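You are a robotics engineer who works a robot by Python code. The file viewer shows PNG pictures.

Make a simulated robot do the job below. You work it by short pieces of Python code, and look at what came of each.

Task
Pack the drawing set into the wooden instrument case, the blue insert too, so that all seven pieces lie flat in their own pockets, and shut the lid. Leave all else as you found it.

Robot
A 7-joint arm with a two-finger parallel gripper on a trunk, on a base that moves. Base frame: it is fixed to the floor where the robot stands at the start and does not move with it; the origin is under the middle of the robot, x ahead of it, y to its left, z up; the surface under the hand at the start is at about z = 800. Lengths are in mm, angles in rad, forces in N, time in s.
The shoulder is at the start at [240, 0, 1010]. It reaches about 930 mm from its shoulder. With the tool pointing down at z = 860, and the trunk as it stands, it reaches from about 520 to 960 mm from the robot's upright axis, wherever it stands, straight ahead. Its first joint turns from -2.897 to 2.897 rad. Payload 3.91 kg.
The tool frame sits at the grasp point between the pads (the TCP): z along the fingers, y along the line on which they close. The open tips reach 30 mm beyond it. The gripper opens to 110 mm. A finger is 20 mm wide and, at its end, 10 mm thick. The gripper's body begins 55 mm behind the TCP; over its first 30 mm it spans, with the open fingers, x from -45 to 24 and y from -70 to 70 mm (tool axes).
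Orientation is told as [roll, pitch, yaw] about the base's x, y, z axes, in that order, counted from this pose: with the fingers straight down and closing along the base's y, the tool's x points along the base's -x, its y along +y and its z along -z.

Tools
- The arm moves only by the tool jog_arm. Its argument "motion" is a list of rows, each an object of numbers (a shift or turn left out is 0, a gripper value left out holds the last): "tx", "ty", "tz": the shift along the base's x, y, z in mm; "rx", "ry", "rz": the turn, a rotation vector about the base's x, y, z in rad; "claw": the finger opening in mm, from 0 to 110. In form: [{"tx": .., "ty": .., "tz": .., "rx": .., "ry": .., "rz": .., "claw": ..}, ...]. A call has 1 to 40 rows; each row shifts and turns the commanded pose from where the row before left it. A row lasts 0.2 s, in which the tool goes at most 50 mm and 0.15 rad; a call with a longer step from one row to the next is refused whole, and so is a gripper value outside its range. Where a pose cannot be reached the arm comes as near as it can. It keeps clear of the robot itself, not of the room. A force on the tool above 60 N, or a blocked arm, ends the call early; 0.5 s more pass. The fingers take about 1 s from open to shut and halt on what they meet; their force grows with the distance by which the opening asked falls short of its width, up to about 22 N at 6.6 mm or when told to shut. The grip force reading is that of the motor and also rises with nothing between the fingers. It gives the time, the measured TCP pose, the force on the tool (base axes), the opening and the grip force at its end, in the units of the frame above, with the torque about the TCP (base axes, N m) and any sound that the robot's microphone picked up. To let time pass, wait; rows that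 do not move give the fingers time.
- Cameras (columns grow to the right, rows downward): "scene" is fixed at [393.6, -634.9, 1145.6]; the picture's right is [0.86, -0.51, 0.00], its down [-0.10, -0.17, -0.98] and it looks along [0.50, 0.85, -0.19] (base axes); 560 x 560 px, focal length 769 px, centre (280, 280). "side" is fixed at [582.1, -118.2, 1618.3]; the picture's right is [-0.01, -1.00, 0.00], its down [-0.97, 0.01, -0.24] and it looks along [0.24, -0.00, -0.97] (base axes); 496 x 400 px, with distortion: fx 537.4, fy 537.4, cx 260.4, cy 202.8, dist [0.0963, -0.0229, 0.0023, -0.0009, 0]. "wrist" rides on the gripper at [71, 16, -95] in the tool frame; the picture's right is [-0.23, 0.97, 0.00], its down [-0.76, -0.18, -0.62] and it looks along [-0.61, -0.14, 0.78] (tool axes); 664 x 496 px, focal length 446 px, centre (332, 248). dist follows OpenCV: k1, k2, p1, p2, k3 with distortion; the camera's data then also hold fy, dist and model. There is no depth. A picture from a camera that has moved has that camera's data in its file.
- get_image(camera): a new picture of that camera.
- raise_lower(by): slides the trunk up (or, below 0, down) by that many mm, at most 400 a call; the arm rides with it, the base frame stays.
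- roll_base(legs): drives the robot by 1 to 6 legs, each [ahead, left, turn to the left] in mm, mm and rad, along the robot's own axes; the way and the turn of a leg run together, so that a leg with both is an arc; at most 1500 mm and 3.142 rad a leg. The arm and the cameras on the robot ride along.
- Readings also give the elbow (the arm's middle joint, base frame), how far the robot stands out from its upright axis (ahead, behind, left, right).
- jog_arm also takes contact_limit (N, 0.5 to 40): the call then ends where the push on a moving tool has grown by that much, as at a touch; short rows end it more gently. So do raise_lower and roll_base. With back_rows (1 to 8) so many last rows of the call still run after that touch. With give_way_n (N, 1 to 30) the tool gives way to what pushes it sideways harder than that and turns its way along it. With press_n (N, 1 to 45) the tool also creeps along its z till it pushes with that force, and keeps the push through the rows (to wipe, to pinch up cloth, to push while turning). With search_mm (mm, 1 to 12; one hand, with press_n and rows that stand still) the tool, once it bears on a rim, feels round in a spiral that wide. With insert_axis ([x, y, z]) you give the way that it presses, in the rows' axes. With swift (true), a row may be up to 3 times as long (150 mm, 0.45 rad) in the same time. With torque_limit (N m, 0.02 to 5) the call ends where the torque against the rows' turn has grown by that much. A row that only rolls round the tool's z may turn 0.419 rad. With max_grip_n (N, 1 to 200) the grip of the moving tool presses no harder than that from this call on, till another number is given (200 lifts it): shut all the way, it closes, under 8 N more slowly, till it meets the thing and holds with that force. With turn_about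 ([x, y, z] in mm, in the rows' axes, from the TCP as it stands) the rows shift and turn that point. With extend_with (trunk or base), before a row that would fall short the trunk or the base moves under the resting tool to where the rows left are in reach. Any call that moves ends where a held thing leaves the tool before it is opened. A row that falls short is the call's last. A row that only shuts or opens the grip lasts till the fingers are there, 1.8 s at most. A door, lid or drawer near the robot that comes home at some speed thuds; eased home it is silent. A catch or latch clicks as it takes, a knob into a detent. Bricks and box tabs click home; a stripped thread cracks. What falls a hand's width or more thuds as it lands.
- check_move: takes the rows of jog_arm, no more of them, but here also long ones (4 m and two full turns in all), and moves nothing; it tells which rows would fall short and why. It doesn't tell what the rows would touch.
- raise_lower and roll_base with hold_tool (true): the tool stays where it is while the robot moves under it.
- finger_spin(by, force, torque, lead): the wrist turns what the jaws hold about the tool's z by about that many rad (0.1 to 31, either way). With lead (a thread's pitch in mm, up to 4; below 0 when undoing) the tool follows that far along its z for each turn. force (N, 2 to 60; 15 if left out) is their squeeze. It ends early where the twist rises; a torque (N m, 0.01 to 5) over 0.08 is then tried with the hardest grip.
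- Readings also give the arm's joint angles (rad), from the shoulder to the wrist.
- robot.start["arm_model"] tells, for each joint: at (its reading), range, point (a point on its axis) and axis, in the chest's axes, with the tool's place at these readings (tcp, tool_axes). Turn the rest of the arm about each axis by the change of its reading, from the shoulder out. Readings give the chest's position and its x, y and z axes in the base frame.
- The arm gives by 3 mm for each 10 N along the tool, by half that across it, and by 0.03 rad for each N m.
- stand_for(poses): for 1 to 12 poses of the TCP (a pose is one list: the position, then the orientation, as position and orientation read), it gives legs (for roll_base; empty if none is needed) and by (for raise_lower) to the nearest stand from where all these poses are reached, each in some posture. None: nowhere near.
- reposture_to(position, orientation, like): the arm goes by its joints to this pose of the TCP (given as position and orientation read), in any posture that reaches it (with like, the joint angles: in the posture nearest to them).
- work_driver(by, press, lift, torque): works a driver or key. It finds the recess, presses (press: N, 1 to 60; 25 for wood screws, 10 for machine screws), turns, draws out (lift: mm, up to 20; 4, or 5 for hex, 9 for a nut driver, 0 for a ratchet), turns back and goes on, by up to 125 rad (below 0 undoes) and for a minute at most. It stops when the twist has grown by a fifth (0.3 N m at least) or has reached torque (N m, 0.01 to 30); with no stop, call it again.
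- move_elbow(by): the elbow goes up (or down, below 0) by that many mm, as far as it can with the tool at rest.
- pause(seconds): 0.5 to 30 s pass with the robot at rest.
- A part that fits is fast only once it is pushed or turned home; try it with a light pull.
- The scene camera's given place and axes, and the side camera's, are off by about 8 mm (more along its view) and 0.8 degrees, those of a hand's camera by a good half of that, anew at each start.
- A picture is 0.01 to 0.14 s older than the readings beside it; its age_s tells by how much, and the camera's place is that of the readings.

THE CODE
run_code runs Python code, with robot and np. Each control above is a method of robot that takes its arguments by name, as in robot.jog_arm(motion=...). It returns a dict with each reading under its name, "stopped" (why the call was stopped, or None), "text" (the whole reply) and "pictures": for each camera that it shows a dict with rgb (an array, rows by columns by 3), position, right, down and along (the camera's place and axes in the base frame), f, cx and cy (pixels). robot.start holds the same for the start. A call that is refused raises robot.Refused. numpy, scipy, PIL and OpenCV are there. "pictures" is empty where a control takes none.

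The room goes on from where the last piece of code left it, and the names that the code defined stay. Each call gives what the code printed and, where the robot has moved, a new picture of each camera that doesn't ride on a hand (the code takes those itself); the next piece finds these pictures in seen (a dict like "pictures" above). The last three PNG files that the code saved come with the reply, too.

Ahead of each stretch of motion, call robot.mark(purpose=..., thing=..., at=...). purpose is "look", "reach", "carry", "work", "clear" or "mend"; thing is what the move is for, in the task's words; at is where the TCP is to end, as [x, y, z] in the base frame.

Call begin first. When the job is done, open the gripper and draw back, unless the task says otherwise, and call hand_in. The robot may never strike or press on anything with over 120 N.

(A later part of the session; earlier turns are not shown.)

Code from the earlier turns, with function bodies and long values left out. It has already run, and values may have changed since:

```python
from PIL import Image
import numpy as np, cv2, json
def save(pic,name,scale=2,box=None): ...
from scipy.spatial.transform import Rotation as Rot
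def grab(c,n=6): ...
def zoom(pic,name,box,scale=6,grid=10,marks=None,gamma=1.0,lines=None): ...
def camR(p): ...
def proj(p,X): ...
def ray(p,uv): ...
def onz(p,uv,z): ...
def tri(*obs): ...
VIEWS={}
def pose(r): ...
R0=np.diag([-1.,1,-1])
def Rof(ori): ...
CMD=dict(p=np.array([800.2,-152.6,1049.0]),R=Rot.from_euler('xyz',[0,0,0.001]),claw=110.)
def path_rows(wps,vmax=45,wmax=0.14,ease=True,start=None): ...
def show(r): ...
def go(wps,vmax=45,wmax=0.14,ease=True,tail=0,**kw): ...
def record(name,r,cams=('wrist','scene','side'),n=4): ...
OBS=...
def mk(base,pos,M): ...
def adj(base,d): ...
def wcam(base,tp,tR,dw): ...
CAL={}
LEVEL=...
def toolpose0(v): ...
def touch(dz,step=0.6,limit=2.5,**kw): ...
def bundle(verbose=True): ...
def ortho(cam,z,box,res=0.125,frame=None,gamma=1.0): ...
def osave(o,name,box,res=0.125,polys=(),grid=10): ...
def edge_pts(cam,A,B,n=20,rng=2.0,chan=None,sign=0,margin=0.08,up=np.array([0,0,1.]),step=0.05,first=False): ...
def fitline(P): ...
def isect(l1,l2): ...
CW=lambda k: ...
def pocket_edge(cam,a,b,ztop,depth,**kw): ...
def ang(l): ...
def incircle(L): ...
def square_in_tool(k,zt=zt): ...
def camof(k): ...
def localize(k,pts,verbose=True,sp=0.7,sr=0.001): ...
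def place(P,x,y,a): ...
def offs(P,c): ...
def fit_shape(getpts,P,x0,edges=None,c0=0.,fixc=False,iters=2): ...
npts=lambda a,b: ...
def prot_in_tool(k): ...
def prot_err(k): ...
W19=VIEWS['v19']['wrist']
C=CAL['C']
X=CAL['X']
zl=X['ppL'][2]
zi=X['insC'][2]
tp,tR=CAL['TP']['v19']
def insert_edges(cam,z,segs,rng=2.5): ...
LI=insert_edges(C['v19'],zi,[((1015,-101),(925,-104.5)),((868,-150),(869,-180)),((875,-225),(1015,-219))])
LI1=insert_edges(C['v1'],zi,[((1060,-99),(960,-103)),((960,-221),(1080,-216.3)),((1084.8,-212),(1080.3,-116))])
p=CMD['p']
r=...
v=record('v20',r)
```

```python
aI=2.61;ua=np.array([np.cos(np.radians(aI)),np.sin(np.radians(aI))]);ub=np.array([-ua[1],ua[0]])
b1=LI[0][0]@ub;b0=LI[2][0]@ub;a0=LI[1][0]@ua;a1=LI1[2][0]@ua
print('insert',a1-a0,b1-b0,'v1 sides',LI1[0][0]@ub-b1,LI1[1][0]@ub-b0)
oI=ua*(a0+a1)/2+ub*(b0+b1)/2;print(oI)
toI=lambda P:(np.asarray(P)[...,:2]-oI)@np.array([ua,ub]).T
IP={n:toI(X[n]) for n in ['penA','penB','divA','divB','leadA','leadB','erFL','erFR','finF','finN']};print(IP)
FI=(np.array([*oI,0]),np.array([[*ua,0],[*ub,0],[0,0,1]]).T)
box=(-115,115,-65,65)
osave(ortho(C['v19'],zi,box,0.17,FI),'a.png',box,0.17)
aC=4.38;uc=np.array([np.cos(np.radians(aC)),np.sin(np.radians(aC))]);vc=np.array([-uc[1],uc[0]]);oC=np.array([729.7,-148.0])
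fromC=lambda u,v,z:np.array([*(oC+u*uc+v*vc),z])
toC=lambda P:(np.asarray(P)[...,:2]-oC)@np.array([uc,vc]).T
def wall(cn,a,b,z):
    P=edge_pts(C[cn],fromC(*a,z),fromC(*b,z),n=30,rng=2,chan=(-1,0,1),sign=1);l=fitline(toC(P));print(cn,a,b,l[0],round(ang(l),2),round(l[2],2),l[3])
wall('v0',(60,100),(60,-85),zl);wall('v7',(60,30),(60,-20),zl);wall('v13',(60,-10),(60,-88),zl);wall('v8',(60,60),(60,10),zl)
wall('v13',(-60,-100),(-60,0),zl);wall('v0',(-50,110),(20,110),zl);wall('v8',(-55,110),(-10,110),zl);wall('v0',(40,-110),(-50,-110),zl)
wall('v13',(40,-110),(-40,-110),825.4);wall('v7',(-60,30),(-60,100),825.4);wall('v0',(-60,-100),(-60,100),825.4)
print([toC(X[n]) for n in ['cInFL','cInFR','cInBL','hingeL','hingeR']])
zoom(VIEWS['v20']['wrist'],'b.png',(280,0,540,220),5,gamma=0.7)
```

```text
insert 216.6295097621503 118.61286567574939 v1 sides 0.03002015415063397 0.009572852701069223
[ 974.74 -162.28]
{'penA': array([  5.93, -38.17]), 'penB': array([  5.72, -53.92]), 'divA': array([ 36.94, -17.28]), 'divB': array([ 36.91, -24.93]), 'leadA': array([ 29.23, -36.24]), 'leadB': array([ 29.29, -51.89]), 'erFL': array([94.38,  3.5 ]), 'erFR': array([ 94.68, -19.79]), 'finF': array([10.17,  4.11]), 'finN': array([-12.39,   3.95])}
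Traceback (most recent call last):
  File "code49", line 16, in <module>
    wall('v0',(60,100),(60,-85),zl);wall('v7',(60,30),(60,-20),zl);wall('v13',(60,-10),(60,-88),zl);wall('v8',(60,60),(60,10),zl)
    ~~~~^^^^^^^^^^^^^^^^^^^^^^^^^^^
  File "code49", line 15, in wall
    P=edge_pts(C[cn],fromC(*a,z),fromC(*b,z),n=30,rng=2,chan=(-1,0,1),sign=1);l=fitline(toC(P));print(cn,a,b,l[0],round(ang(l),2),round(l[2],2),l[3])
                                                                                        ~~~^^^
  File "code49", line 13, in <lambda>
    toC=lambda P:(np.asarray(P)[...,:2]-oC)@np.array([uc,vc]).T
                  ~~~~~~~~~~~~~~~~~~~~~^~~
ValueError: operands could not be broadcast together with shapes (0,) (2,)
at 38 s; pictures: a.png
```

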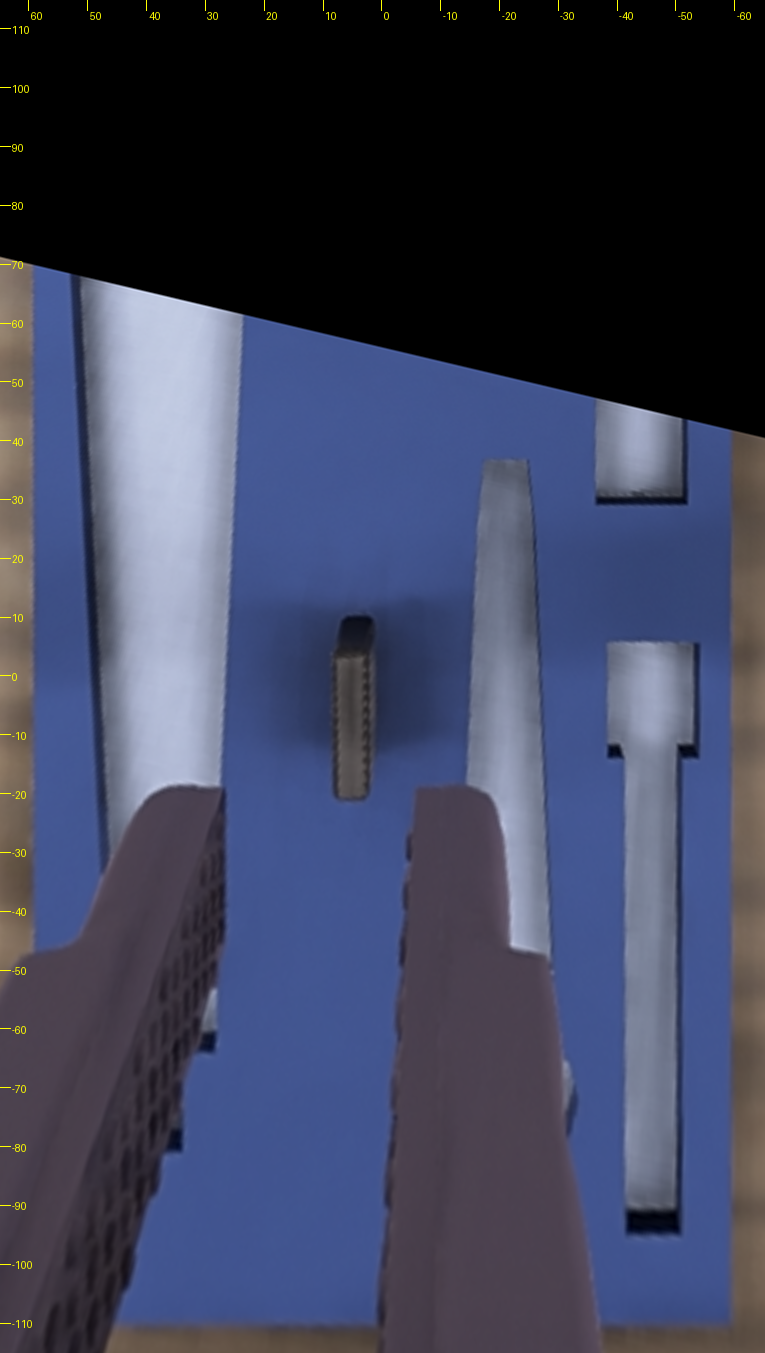

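```python
LI=insert_edges(C['v19'],zi,[((1015,-101),(925,-104.5)),((864,-152),(865,-180)),((875,-225),(1015,-219))])
a0=LI[1][0]@ua;print('insert',a1-a0,b1-b0)
oI=ua*(a0+a1)/2+ub*(b0+b1)/2;print(oI);FI=(np.array([*oI,0]),FI[1])
IP={n:toI(X[n]) for n in ['penA','penB','divA','divB','leadA','leadB','erFL','erFR','finF','finN']};print(IP)
def wall(cn,a,b,z):
    P=edge_pts(C[cn],fromC(*a,z),fromC(*b,z),n=30,rng=2,chan=(-1,0,1),sign=0)
    if len(P)<5: print(cn,a,b,'none');return
    l=fitline(toC(P));print(cn,a,b,l[0],round(ang(l),2),round(l[2],2),l[3])
wall('v0',(60,100),(60,-85),zl);wall('v7',(60,30),(60,-20),zl);wall('v13',(60,-10),(60,-88),zl);wall('v8',(60,60),(60,10),zl)
wall('v13',(-60,-100),(-60,0),zl);wall('v0',(-50,110),(20,110),zl);wall('v8',(-55,110),(-10,110),zl);wall('v0',(40,-110),(-50,-110),zl)
wall('v13',(40,-110),(-40,-110),825.4);wall('v7',(-60,30),(-60,100),825.4);wall('v0',(-60,-100),(-60,100),825.4)
print([toC(X[n]) for n in ['cInFL','cInFR','cInBL','hingeL','hingeR']])
zoom(VIEWS['v20']['wrist'],'b.png',(280,0,540,220),5,gamma=0.7)
```

```text
[([970.01, -103.13], np.float64(-177.4), np.float64(0.03)), ([864.14, -160.33], np.float64(-87.11), np.float64(0.03)), ([945.04, -223.0], np.float64(2.61), np.float64(0.04))]
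insert 218.70201653702043 118.61286567574939
[ 973.7  -162.33]
{'penA': array([  6.97, -38.17]), 'penB': array([  6.75, -53.92]), 'divA': array([ 37.97, -17.28]), 'divB': array([ 37.95, -24.93]), 'leadA': array([ 30.26, -36.24]), 'leadB': array([ 30.32, -51.89]), 'erFL': array([95.42,  3.5 ]), 'erFR': array([ 95.72, -19.79]), 'finF': array([11.21,  4.11]), 'finN': array([-11.36,   3.95])}
v0 (60, 100) (60, -85) [60.59  7.5 ] -90.04 0.03 30
v7 (60, 30) (60, -20) [60.5  5. ] -89.92 0.02 30
v13 (60, -10) (60, -88) [ 60. -49.] -89.93 0.03 30
v8 (60, 60) (60, 10) [60.2 35. ] -90.0 0.02 30
v13 (-60, -100) (-60, 0) [-60.37 -50.  ] 90.06 0.05 30
v0 (-50, 110) (20, 110) [-15. 110.] -0.03 0.08 30
v8 (-55, 110) (-10, 110) [-32.5  109.78] -0.61 0.08 30
v0 (40, -110) (-50, -110) [  -5.   -110.27] -179.96 0.05 30
v13 (40, -110) (-40, -110) [   0.83 -110.27] -179.94 0.07 28
v7 (-60, 30) (-60, 100) [-59.59  65.  ] 89.72 0.08 30
v0 (-60, -100) (-60, 100) [-59.95   0.  ] 89.89 0.07 30
[array([-59.88, 110.54]), array([ -60.4 , -110.42]), array([ 60.52, 110.05]), array([68.55, 70.08]), array([ 68.28, -70.22])]
at 38 s; pictures: b.png
```

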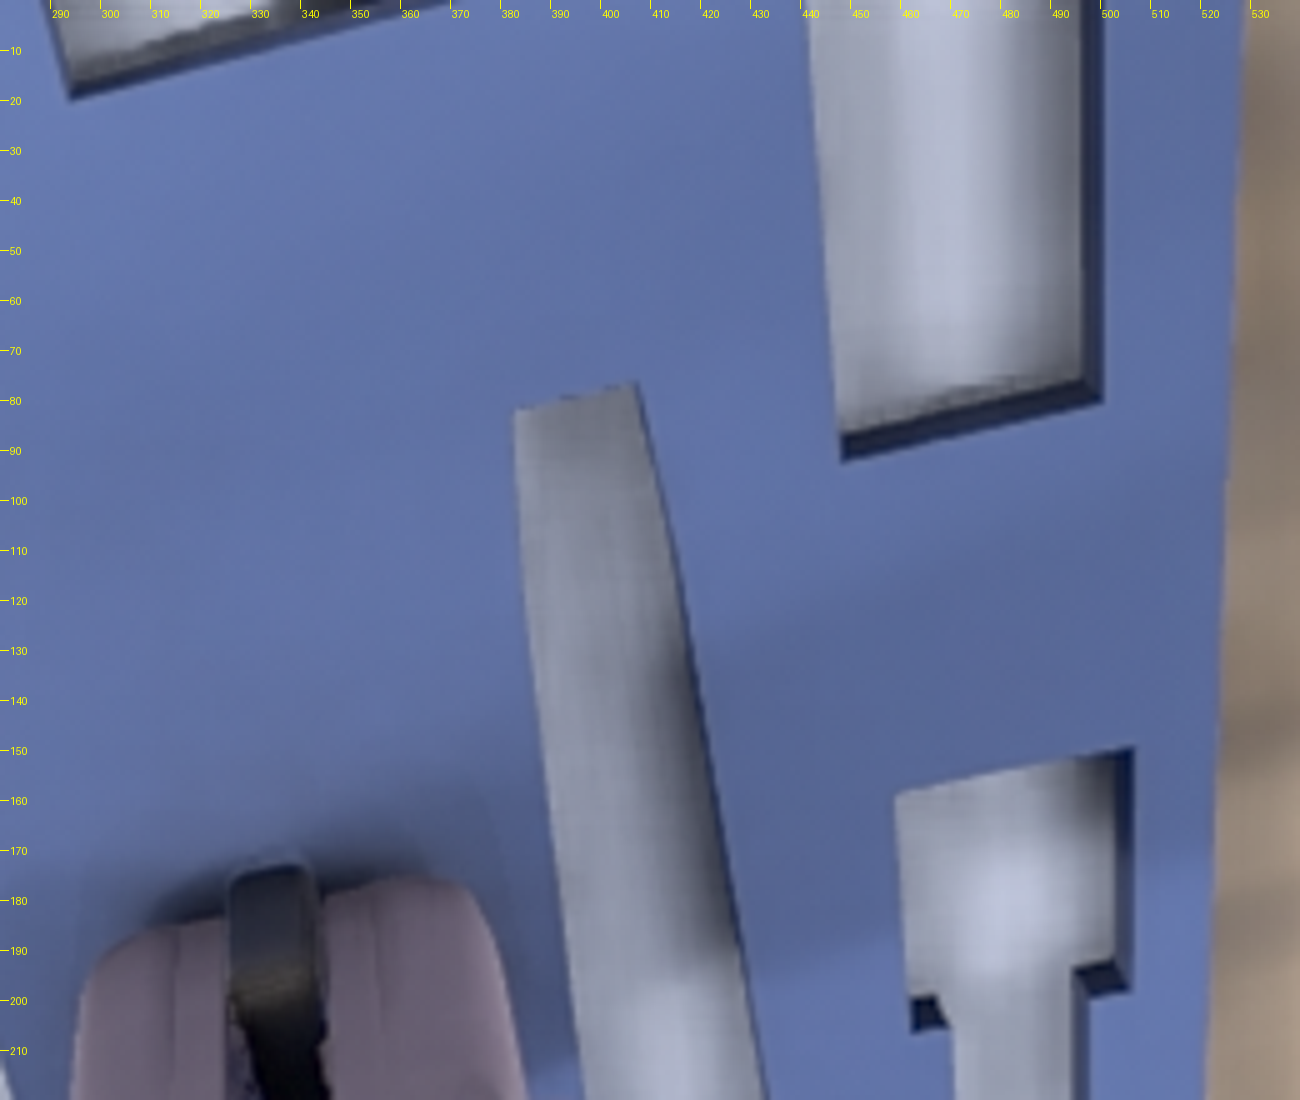

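```python
IPIX=dict(divA=(382.5,81.7),divB=(407.3,76),leadA=(448,92.5),leadB=(500.7,80.3),penA=(458.7,158.7),penB=(507,149.2))
def ins_in_tool(k,z=31.6):
    cw=CW(k)
    L=[fitline(edge_pts(cw,[*a,z],[*b,z],n=40,rng=2.5,chan=(-1,0,1),sign=1)) for a,b in [((-60,-55.3),(60,-55.3)),((40,63.3),(-60,63.3))]]
    print([(l[0].round(2).tolist(),round(ang(l),2),round(l[2],2),l[3]) for l in L]);return L
L20=ins_in_tool('v20')
for n,uv in IPIX.items(): print(n,onz(CW('v20'),uv,31.6)[:2],IP[n])
p=CMD['p']
wpsI=[((p[0]+4,p[1],850),),((992,-158,900),182),((1000,-158,960),165),((985,-156,1030),135),((930,-154,1045),110),((830,-150,1045),96),((745,-148,1030),94.4),((733.7,-147.7,975),94.4),((733.7,-147.7,878),94.4)]
rows,_=path_rows(wpsI,vmax=40,wmax=0.11);print(len(rows),robot.check_move(motion=rows)['text'])
# clearance of the insert from the lid along the way (lid as a slab, tab included)
def lid_pts():
    P=[]
    for s in np.linspace(0,148,38):
        for t in (0,19):
            for v_ in np.linspace(-118,118,48):
                if s>136 and abs(v_)>20: continue
                P.append(fromC(70.3+s*np.sin(0.262)+t*np.cos(0.262),v_,826.5+s*np.cos(0.262)-t*np.sin(0.262)))
    return np.array(P)
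LID=lid_pts()
def clear_box(p,R,lo,hi,P=None):
    q=((LID if P is None else P)-p)@R; d=np.maximum(np.maximum(np.array(lo)-q,q-np.array(hi)),0); return np.linalg.norm(d,axis=1).min()
def sweep(rows,boxes,P=None):
    pp=CMD['p'].copy();RR=CMD['R'];out=[]
    for w in rows:
        m=1e9
        for j in range(4):
            pp=pp+np.array([w.get(k,0) for k in('tx','ty','tz')])/4;RR=Rot.from_rotvec(np.array([w.get(k,0) for k in('rx','ry','rz')])/4)*RR
            m=min([m]+[clear_box(pp,RR.as_matrix()@R0,*b,P) for b in boxes])
        out.append(round(m))
    return out
HAND=[((-24,-57,-110),(24,57,-55)),((-45,-20,-110),(0,20,-55)),((-12,-32,-55),(12,32,30)),((55,-10,-145),(115,40,-88)),((-48,-48,-250),(48,48,-110))]
print(sweep(rows,[((-110,-56,31),(110,64,40))]),sweep(rows,HAND))
```

```text
[([1.09, -55.4], np.float64(-0.22), np.float64(0.03), np.int64(39)), ([-10.57, 63.52], np.float64(179.89), np.float64(0.03), np.int64(38))]
divA [38.24 21.29] [ 37.97 -17.28]
divB [38.21 28.77] [ 37.95 -24.93]
leadA [30.43 40.3 ] [ 30.26 -36.24]
leadB [30.51 56.02] [ 30.32 -51.89]
penA [ 7.04 42.27] [  6.97 -38.17]
penB [ 6.88 58.12] [  6.75 -53.92]
23 every row is in reach
[44, 45, 38, 31, 24, 16, 11, 7, 7, 18, 28, 31, 35, 36, 36, 36, 31, 27, 29, 38, 28, 18, 13] [69, 78, 89, 93, 100, 108, 111, 107, 104, 100, 88, 77, 68, 59, 47, 46, 41, 41, 54, 64, 53, 42, 37]
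at 38 s; pictures: scene, side
```

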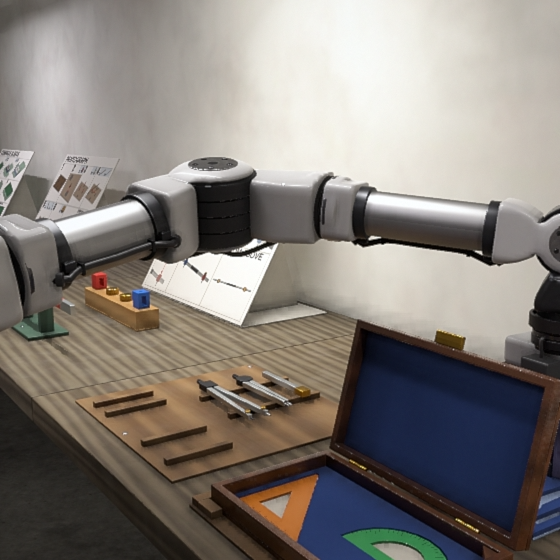

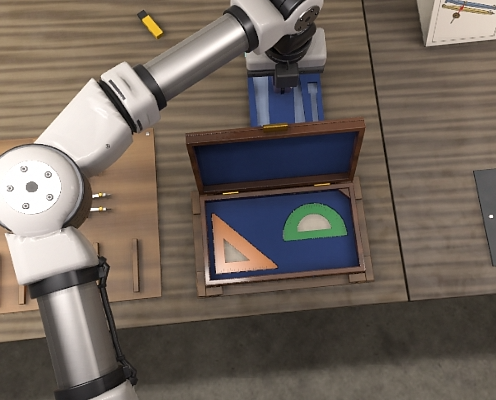

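```python
robot.mark(purpose='carry',thing='blue insert',at=[733.8,-147.7,851])
p=CMD['p']
wpsI=[((p[0]+2,p[1],848),),((998,-158,895),182),((1012,-158,965),165),((1000,-156,1035),135),((935,-154,1048),110),((830,-150,1048),96),((745,-148,1032),94.3),((732,-147.7,975),94.3),((733.8,-147.7,900),94.3),((733.8,-147.7,870),94.3)]
rows,_=path_rows(wpsI,vmax=40,wmax=0.11);print(len(rows),robot.check_move(motion=rows)['text'],sweep(rows,[((-110,-56,31),(110,64,40))]))
r=go(wpsI,vmax=40,wmax=0.11,tail=3);print(r.get('mean force'))
v=record('v21',r); v=record('v21',r); save(v['wrist'],'a.png',2)
L21=ins_in_tool('v21')
zoom(v['scene'],'b.png',(200,410,540,560),4,gamma=0.7)
```

```text
23 every row is in reach [44, 47, 45, 39, 34, 27, 22, 21, 23, 32, 36, 38, 40, 39, 39, 39, 33, 29, 33, 38, 27, 16, 11]
t 43.4 pos [734.6, -147.5, 870.6] cmd [ 733.8 -147.7  870. ] ori [0.0, 0.002, 1.644] cmd [0.0, 0.0, 1.646] F [0.6, -0.3, 0.2] T [0.02, -0.03, -0.02] open 5.4 gf 22.0 stop None
  q [-0.728, 1.768, 1.466, 2.232, 1.351, 1.531, -0.014] elbow [679.1, 211.5, 1083.4] chest [292.4, -0.4, 1007.4] []
[0.0, -0.05, -0.7]
v21 sd [np.float64(2.5), np.float64(0.6), np.float64(0.6)] campos [ 721.5 -220.7  966. ]
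v21 sd [np.float64(3.6), np.float64(0.6), np.float64(0.6)] campos [ 721.5 -220.7  966. ]
[([0.0, -55.46], np.float64(-0.21), np.float64(0.02), np.int64(40)), ([-10.0, 63.46], np.float64(179.89), np.float64(0.03), np.int64(40))]
at 43 s; pictures: scene, side, a.png, b.png
```

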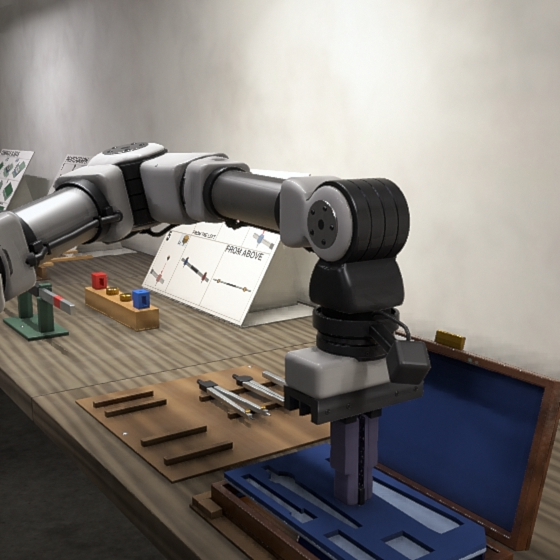

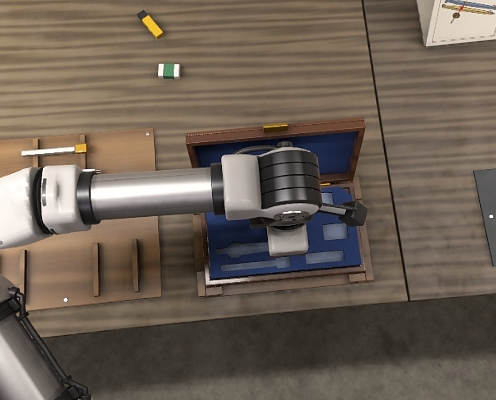

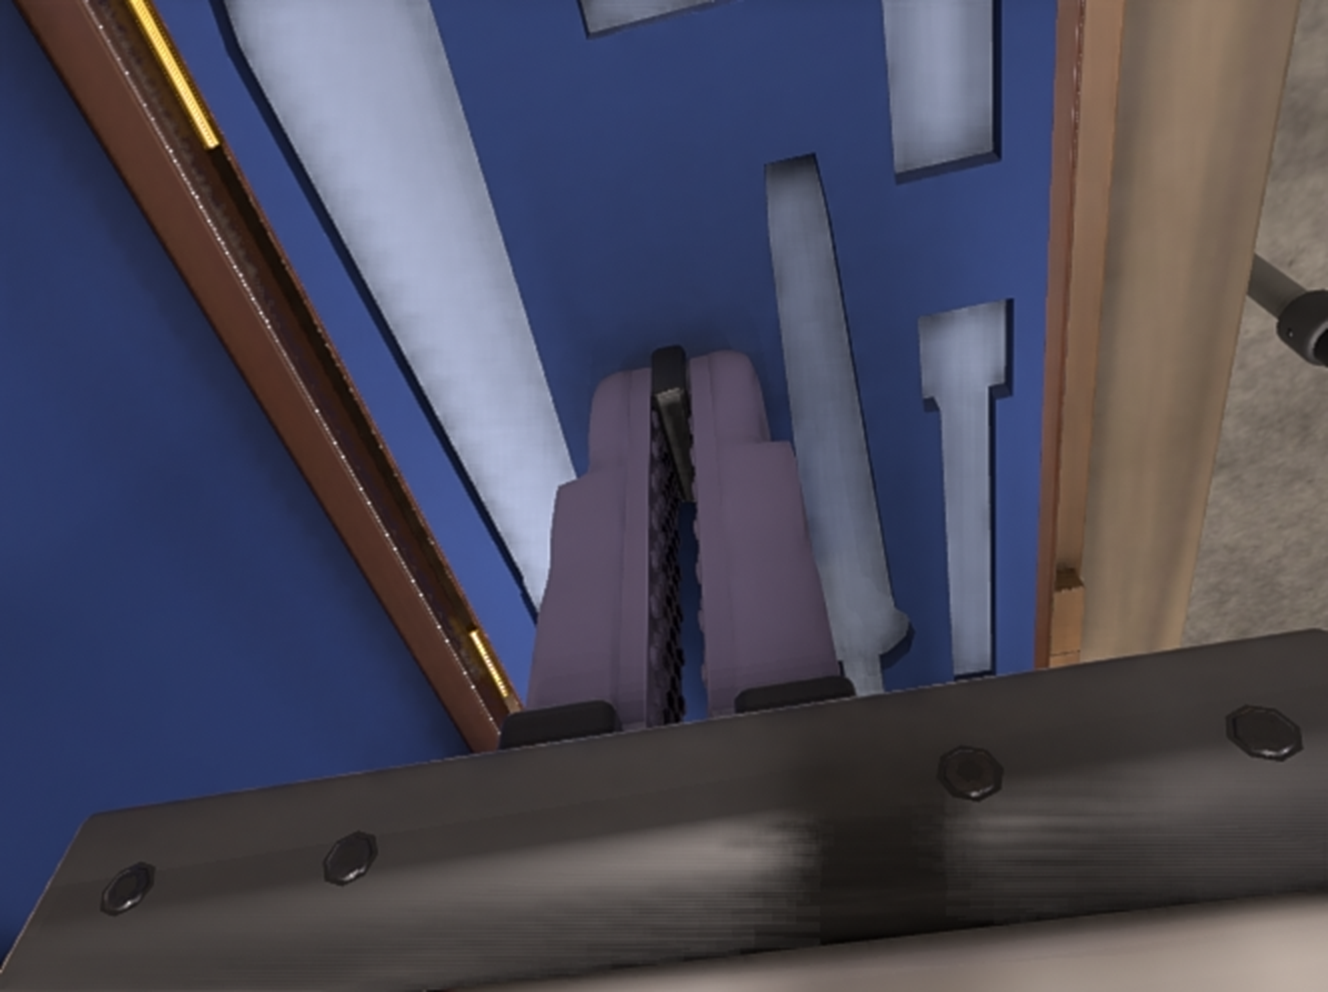

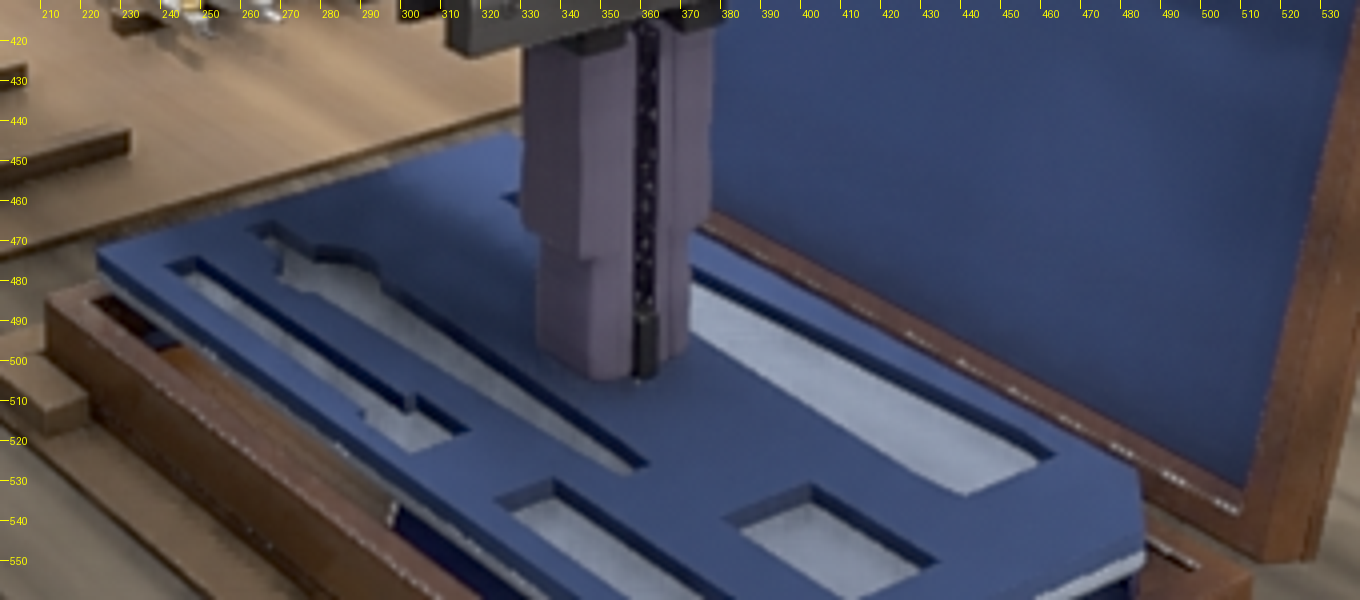

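```python
zh=X['hingeL'][2]
print('v13',toC(onz(C['v13'],[(107.3,189.7),(143.5,247)],zh)),'v2',toC(onz(C['v2'],[(159.3,129.7),(198.5,134.3)],zh)),'v1',toC(onz(C['v1'],[(431.3,18.7),(468.5,6.7),(237.3,83.3),(270,73)],zh)))
c,tp,tR=camof('v21');print(tp,toC(tp))
FC=(np.array([*oC,0]),np.array([[*uc,0],[*vc,0],[0,0,1]]).T)
box=(50,90,-90,100);a=osave(ortho(c,zh,box,0.14,FC,0.6),None,box,0.14);b=osave(ortho(C['v1'],zh,box,0.14,FC,0.6),None,box,0.14);d=osave(ortho(C['v13'],zh,box,0.14,FC,0.6),None,box,0.14)
Image.fromarray(np.vstack([a,b,d])).save('a.png')
box=(-90,-50,-90,125);a=osave(ortho(c,825.4,box,0.16,FC,0.6),None,box,0.16);b=osave(ortho(C['v7'],825.4,box,0.16,FC,0.6),None,box,0.16);d=osave(ortho(C['v13'],825.4,box,0.16,FC,0.6),None,box,0.16)
Image.fromarray(np.vstack([a,b,d])).save('b.png')
```

```text
v13 [[ 68.23 -81.76]
 [ 68.25 -57.51]] v2 [[68.65 57.23]
 [68.55 82.54]] v1 [[ 68.31  57.86]
 [ 68.57  82.34]
 [ 68.17 -83.08]
 [ 68.58 -57.8 ]]
[ 733.53 -148.    870.51] [ 3.82 -0.3 ]
at 43 s; pictures: a.png, b.png
```

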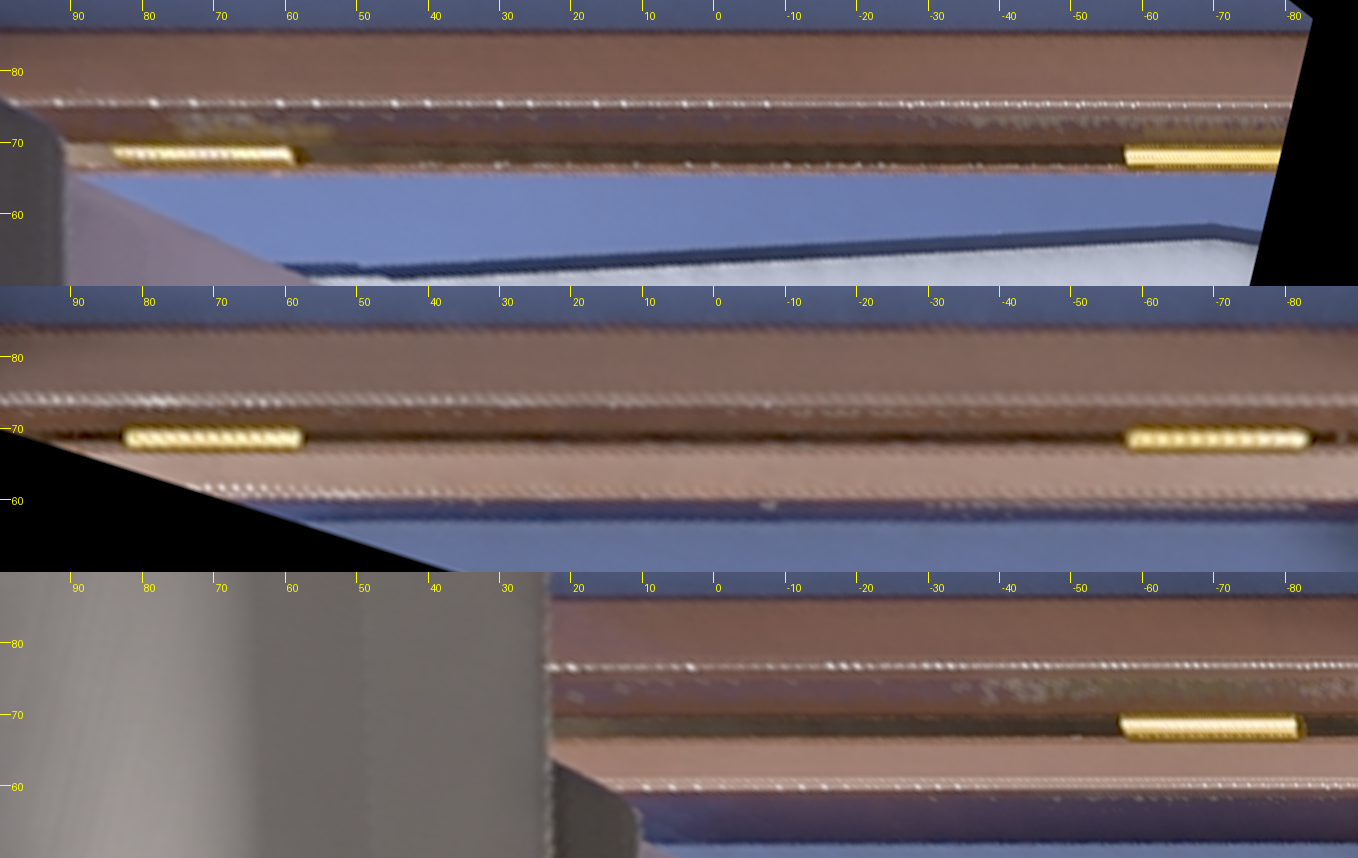

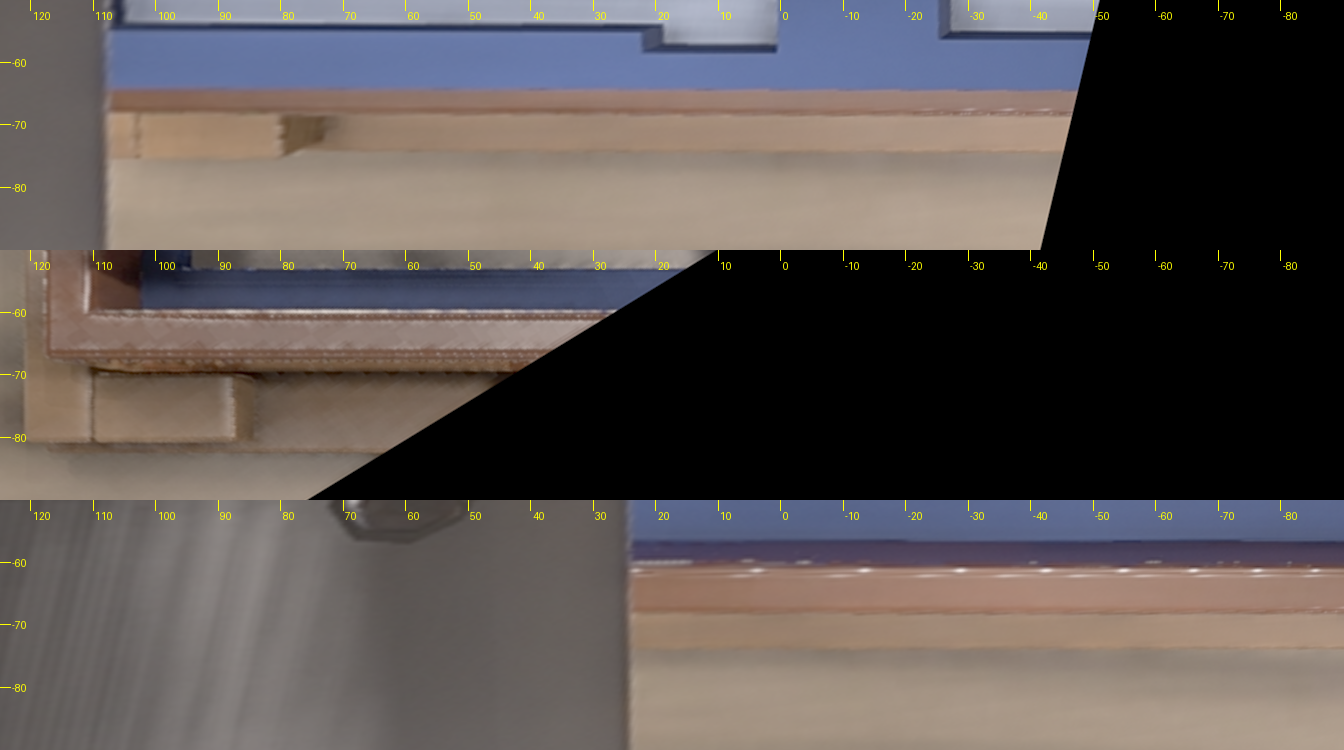

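```python
r=robot.jog_arm(motion=[dict(tz=-3.,ty=0.2)]+[dict(tz=-1.)]*5+[dict(tz=-2.)]*4+[dict(tz=-0.8)]*8,contact_limit=4);CMD['p']=CMD['p']+[0,0.2,0];show(r)
v=record('v22',r);VIEWS['v22']['loaded']=True; save(v['wrist'],'a.png',2)
zoom(v['scene'],'b.png',(200,410,540,560),4,gamma=0.7)
```

```text
t 47.0 pos [733.8, -147.3, 852.0] cmd [ 733.8 -147.5  870. ] ori [0.0, 0.0, 1.644] cmd [0.0, 0.0, 1.646] F [0.9, -1.0, 0.1] T [0.11, 0.02, 0.01] open 5.4 gf 22.0 stop stopped in row 15: the force on the tool changed by as much as was asked; the commanded pose now lies on the row's line, as far along as the tool got
  q [-0.726, 1.751, 1.51, 2.244, 1.393, 1.508, -0.019] elbow [679.2, 209.9, 1073.5] chest [292.3, -0.4, 1007.4] []
v22 sd [np.float64(1.4), np.float64(0.6), np.float64(0.6)] campos [ 722.8 -220.8  946.8]
at 47 s; pictures: scene, side, a.png, b.png
```

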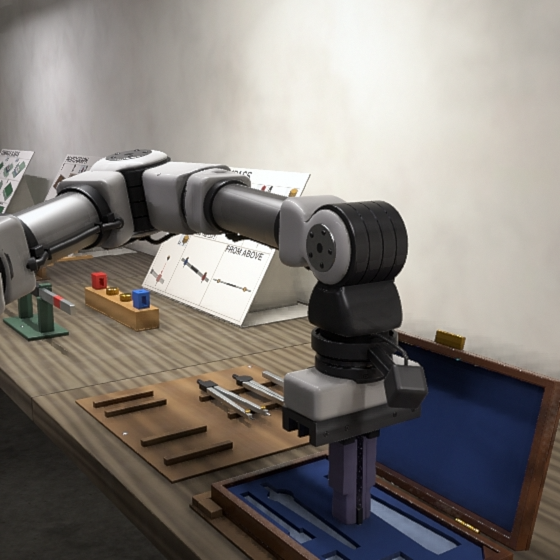

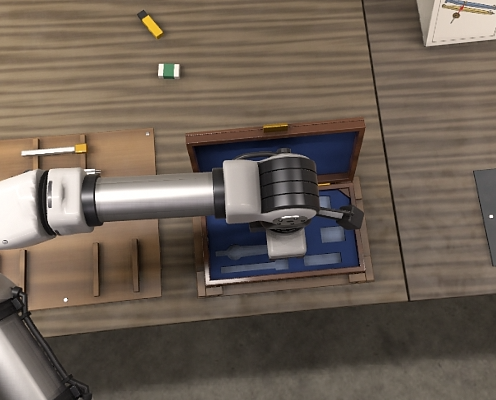

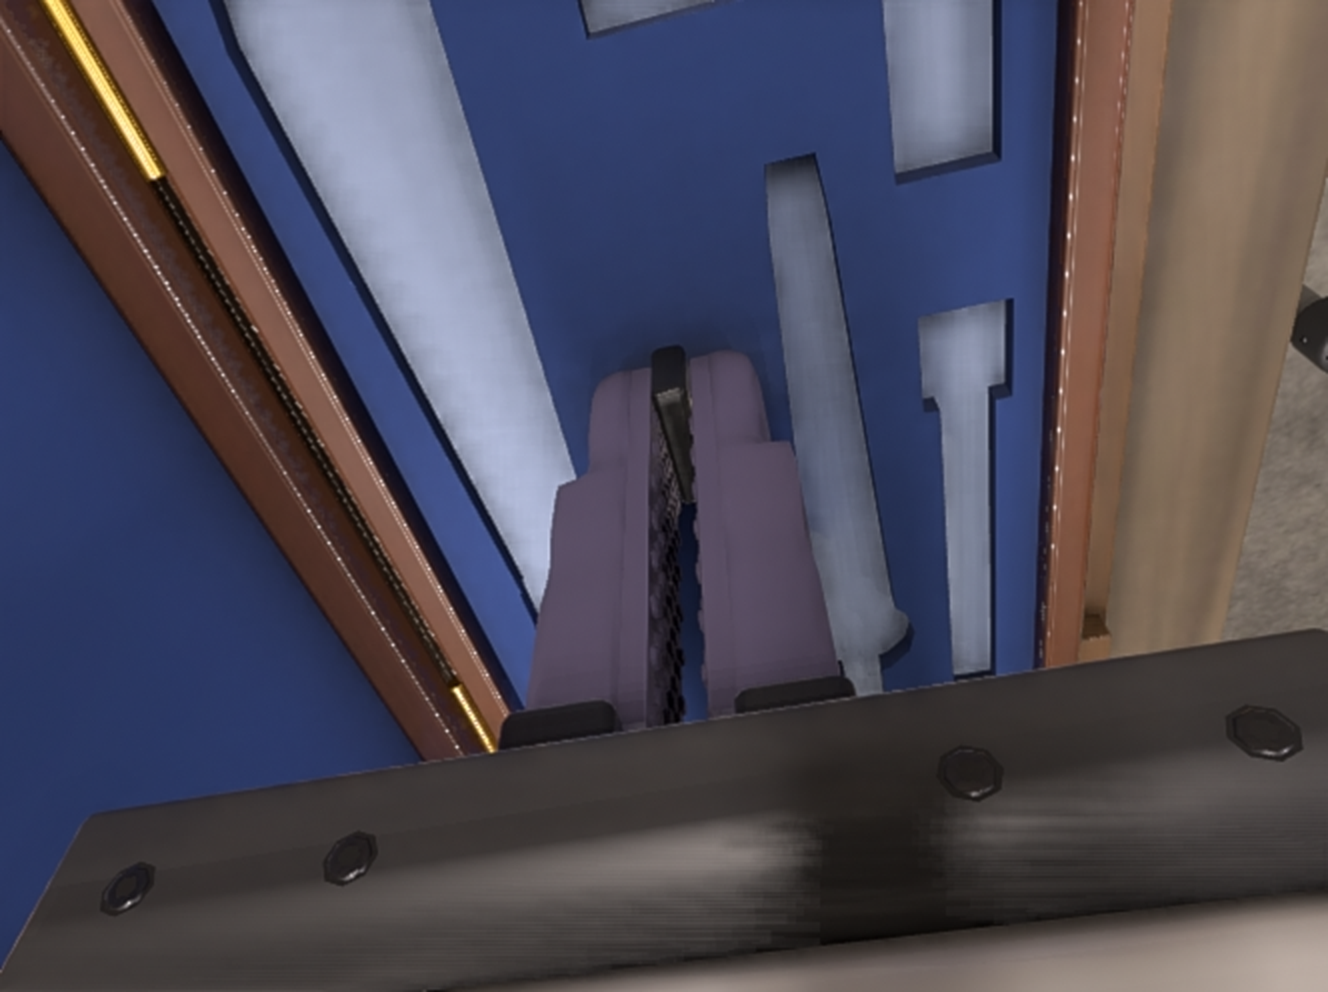

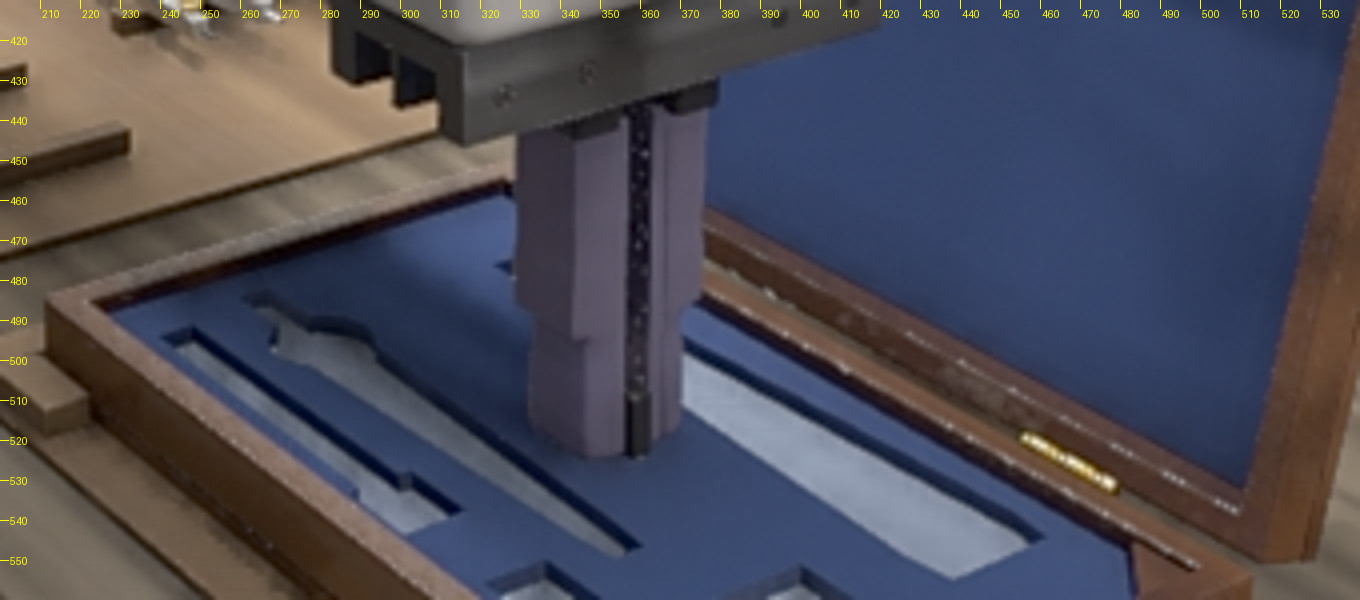

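```python
CMD['p'][2]=851.4
robot.mark(purpose='clear',thing='blue insert',at=[734,-147.5,875])
r=robot.jog_arm(motion=[dict(claw=14.)]);CMD['claw']=14.
robot.mark(purpose='reach',thing='compass',at=[778,237,846])
p=CMD['p']
wps=[((p[0],p[1],874),None,26),((748,-75,892),94.3,26)]
rows,_=path_rows(wps);print(sweep(rows,HAND))
r=go(wps,tail=2)
v=record('v23',r); v=record('v23',r); save(v['wrist'],'a.png',2)
c,tp,tR=camof('v23')
box=(-70,75,0,125);osave(ortho(c,820.3,box,0.11,FC,0.7),'b.png',box,0.11)
box=(755,880,105,275);osave(ortho(C['v2'],819,box,0.13,None,0.9),'c.png',box,0.13)
```

```text
[31, 30, 24, 21]
t 49.0 pos [749.2, -75.1, 892.5] cmd [748. -75. 892.] ori [-0.001, -0.003, 1.646] cmd [0.0, 0.0, 1.646] F [-0.5, 0.0, -0.2] T [0.0, -0.01, 0.0] open 26.3 gf 0.0 stop None
  q [-0.942, 1.768, 1.396, 2.243, 1.309, 1.583, 0.178] elbow [624.4, 264.2, 1085.3] chest [292.4, -0.5, 1007.4] []
v23 sd [np.float64(2.9), np.float64(0.6), np.float64(0.6)] campos [ 738.3 -147.6  987. ]
v23 sd [np.float64(2.9), np.float64(0.6), np.float64(0.6)] campos [ 738.3 -147.6  987. ]
at 49 s; pictures: scene, side, a.png, b.png, c.png
```

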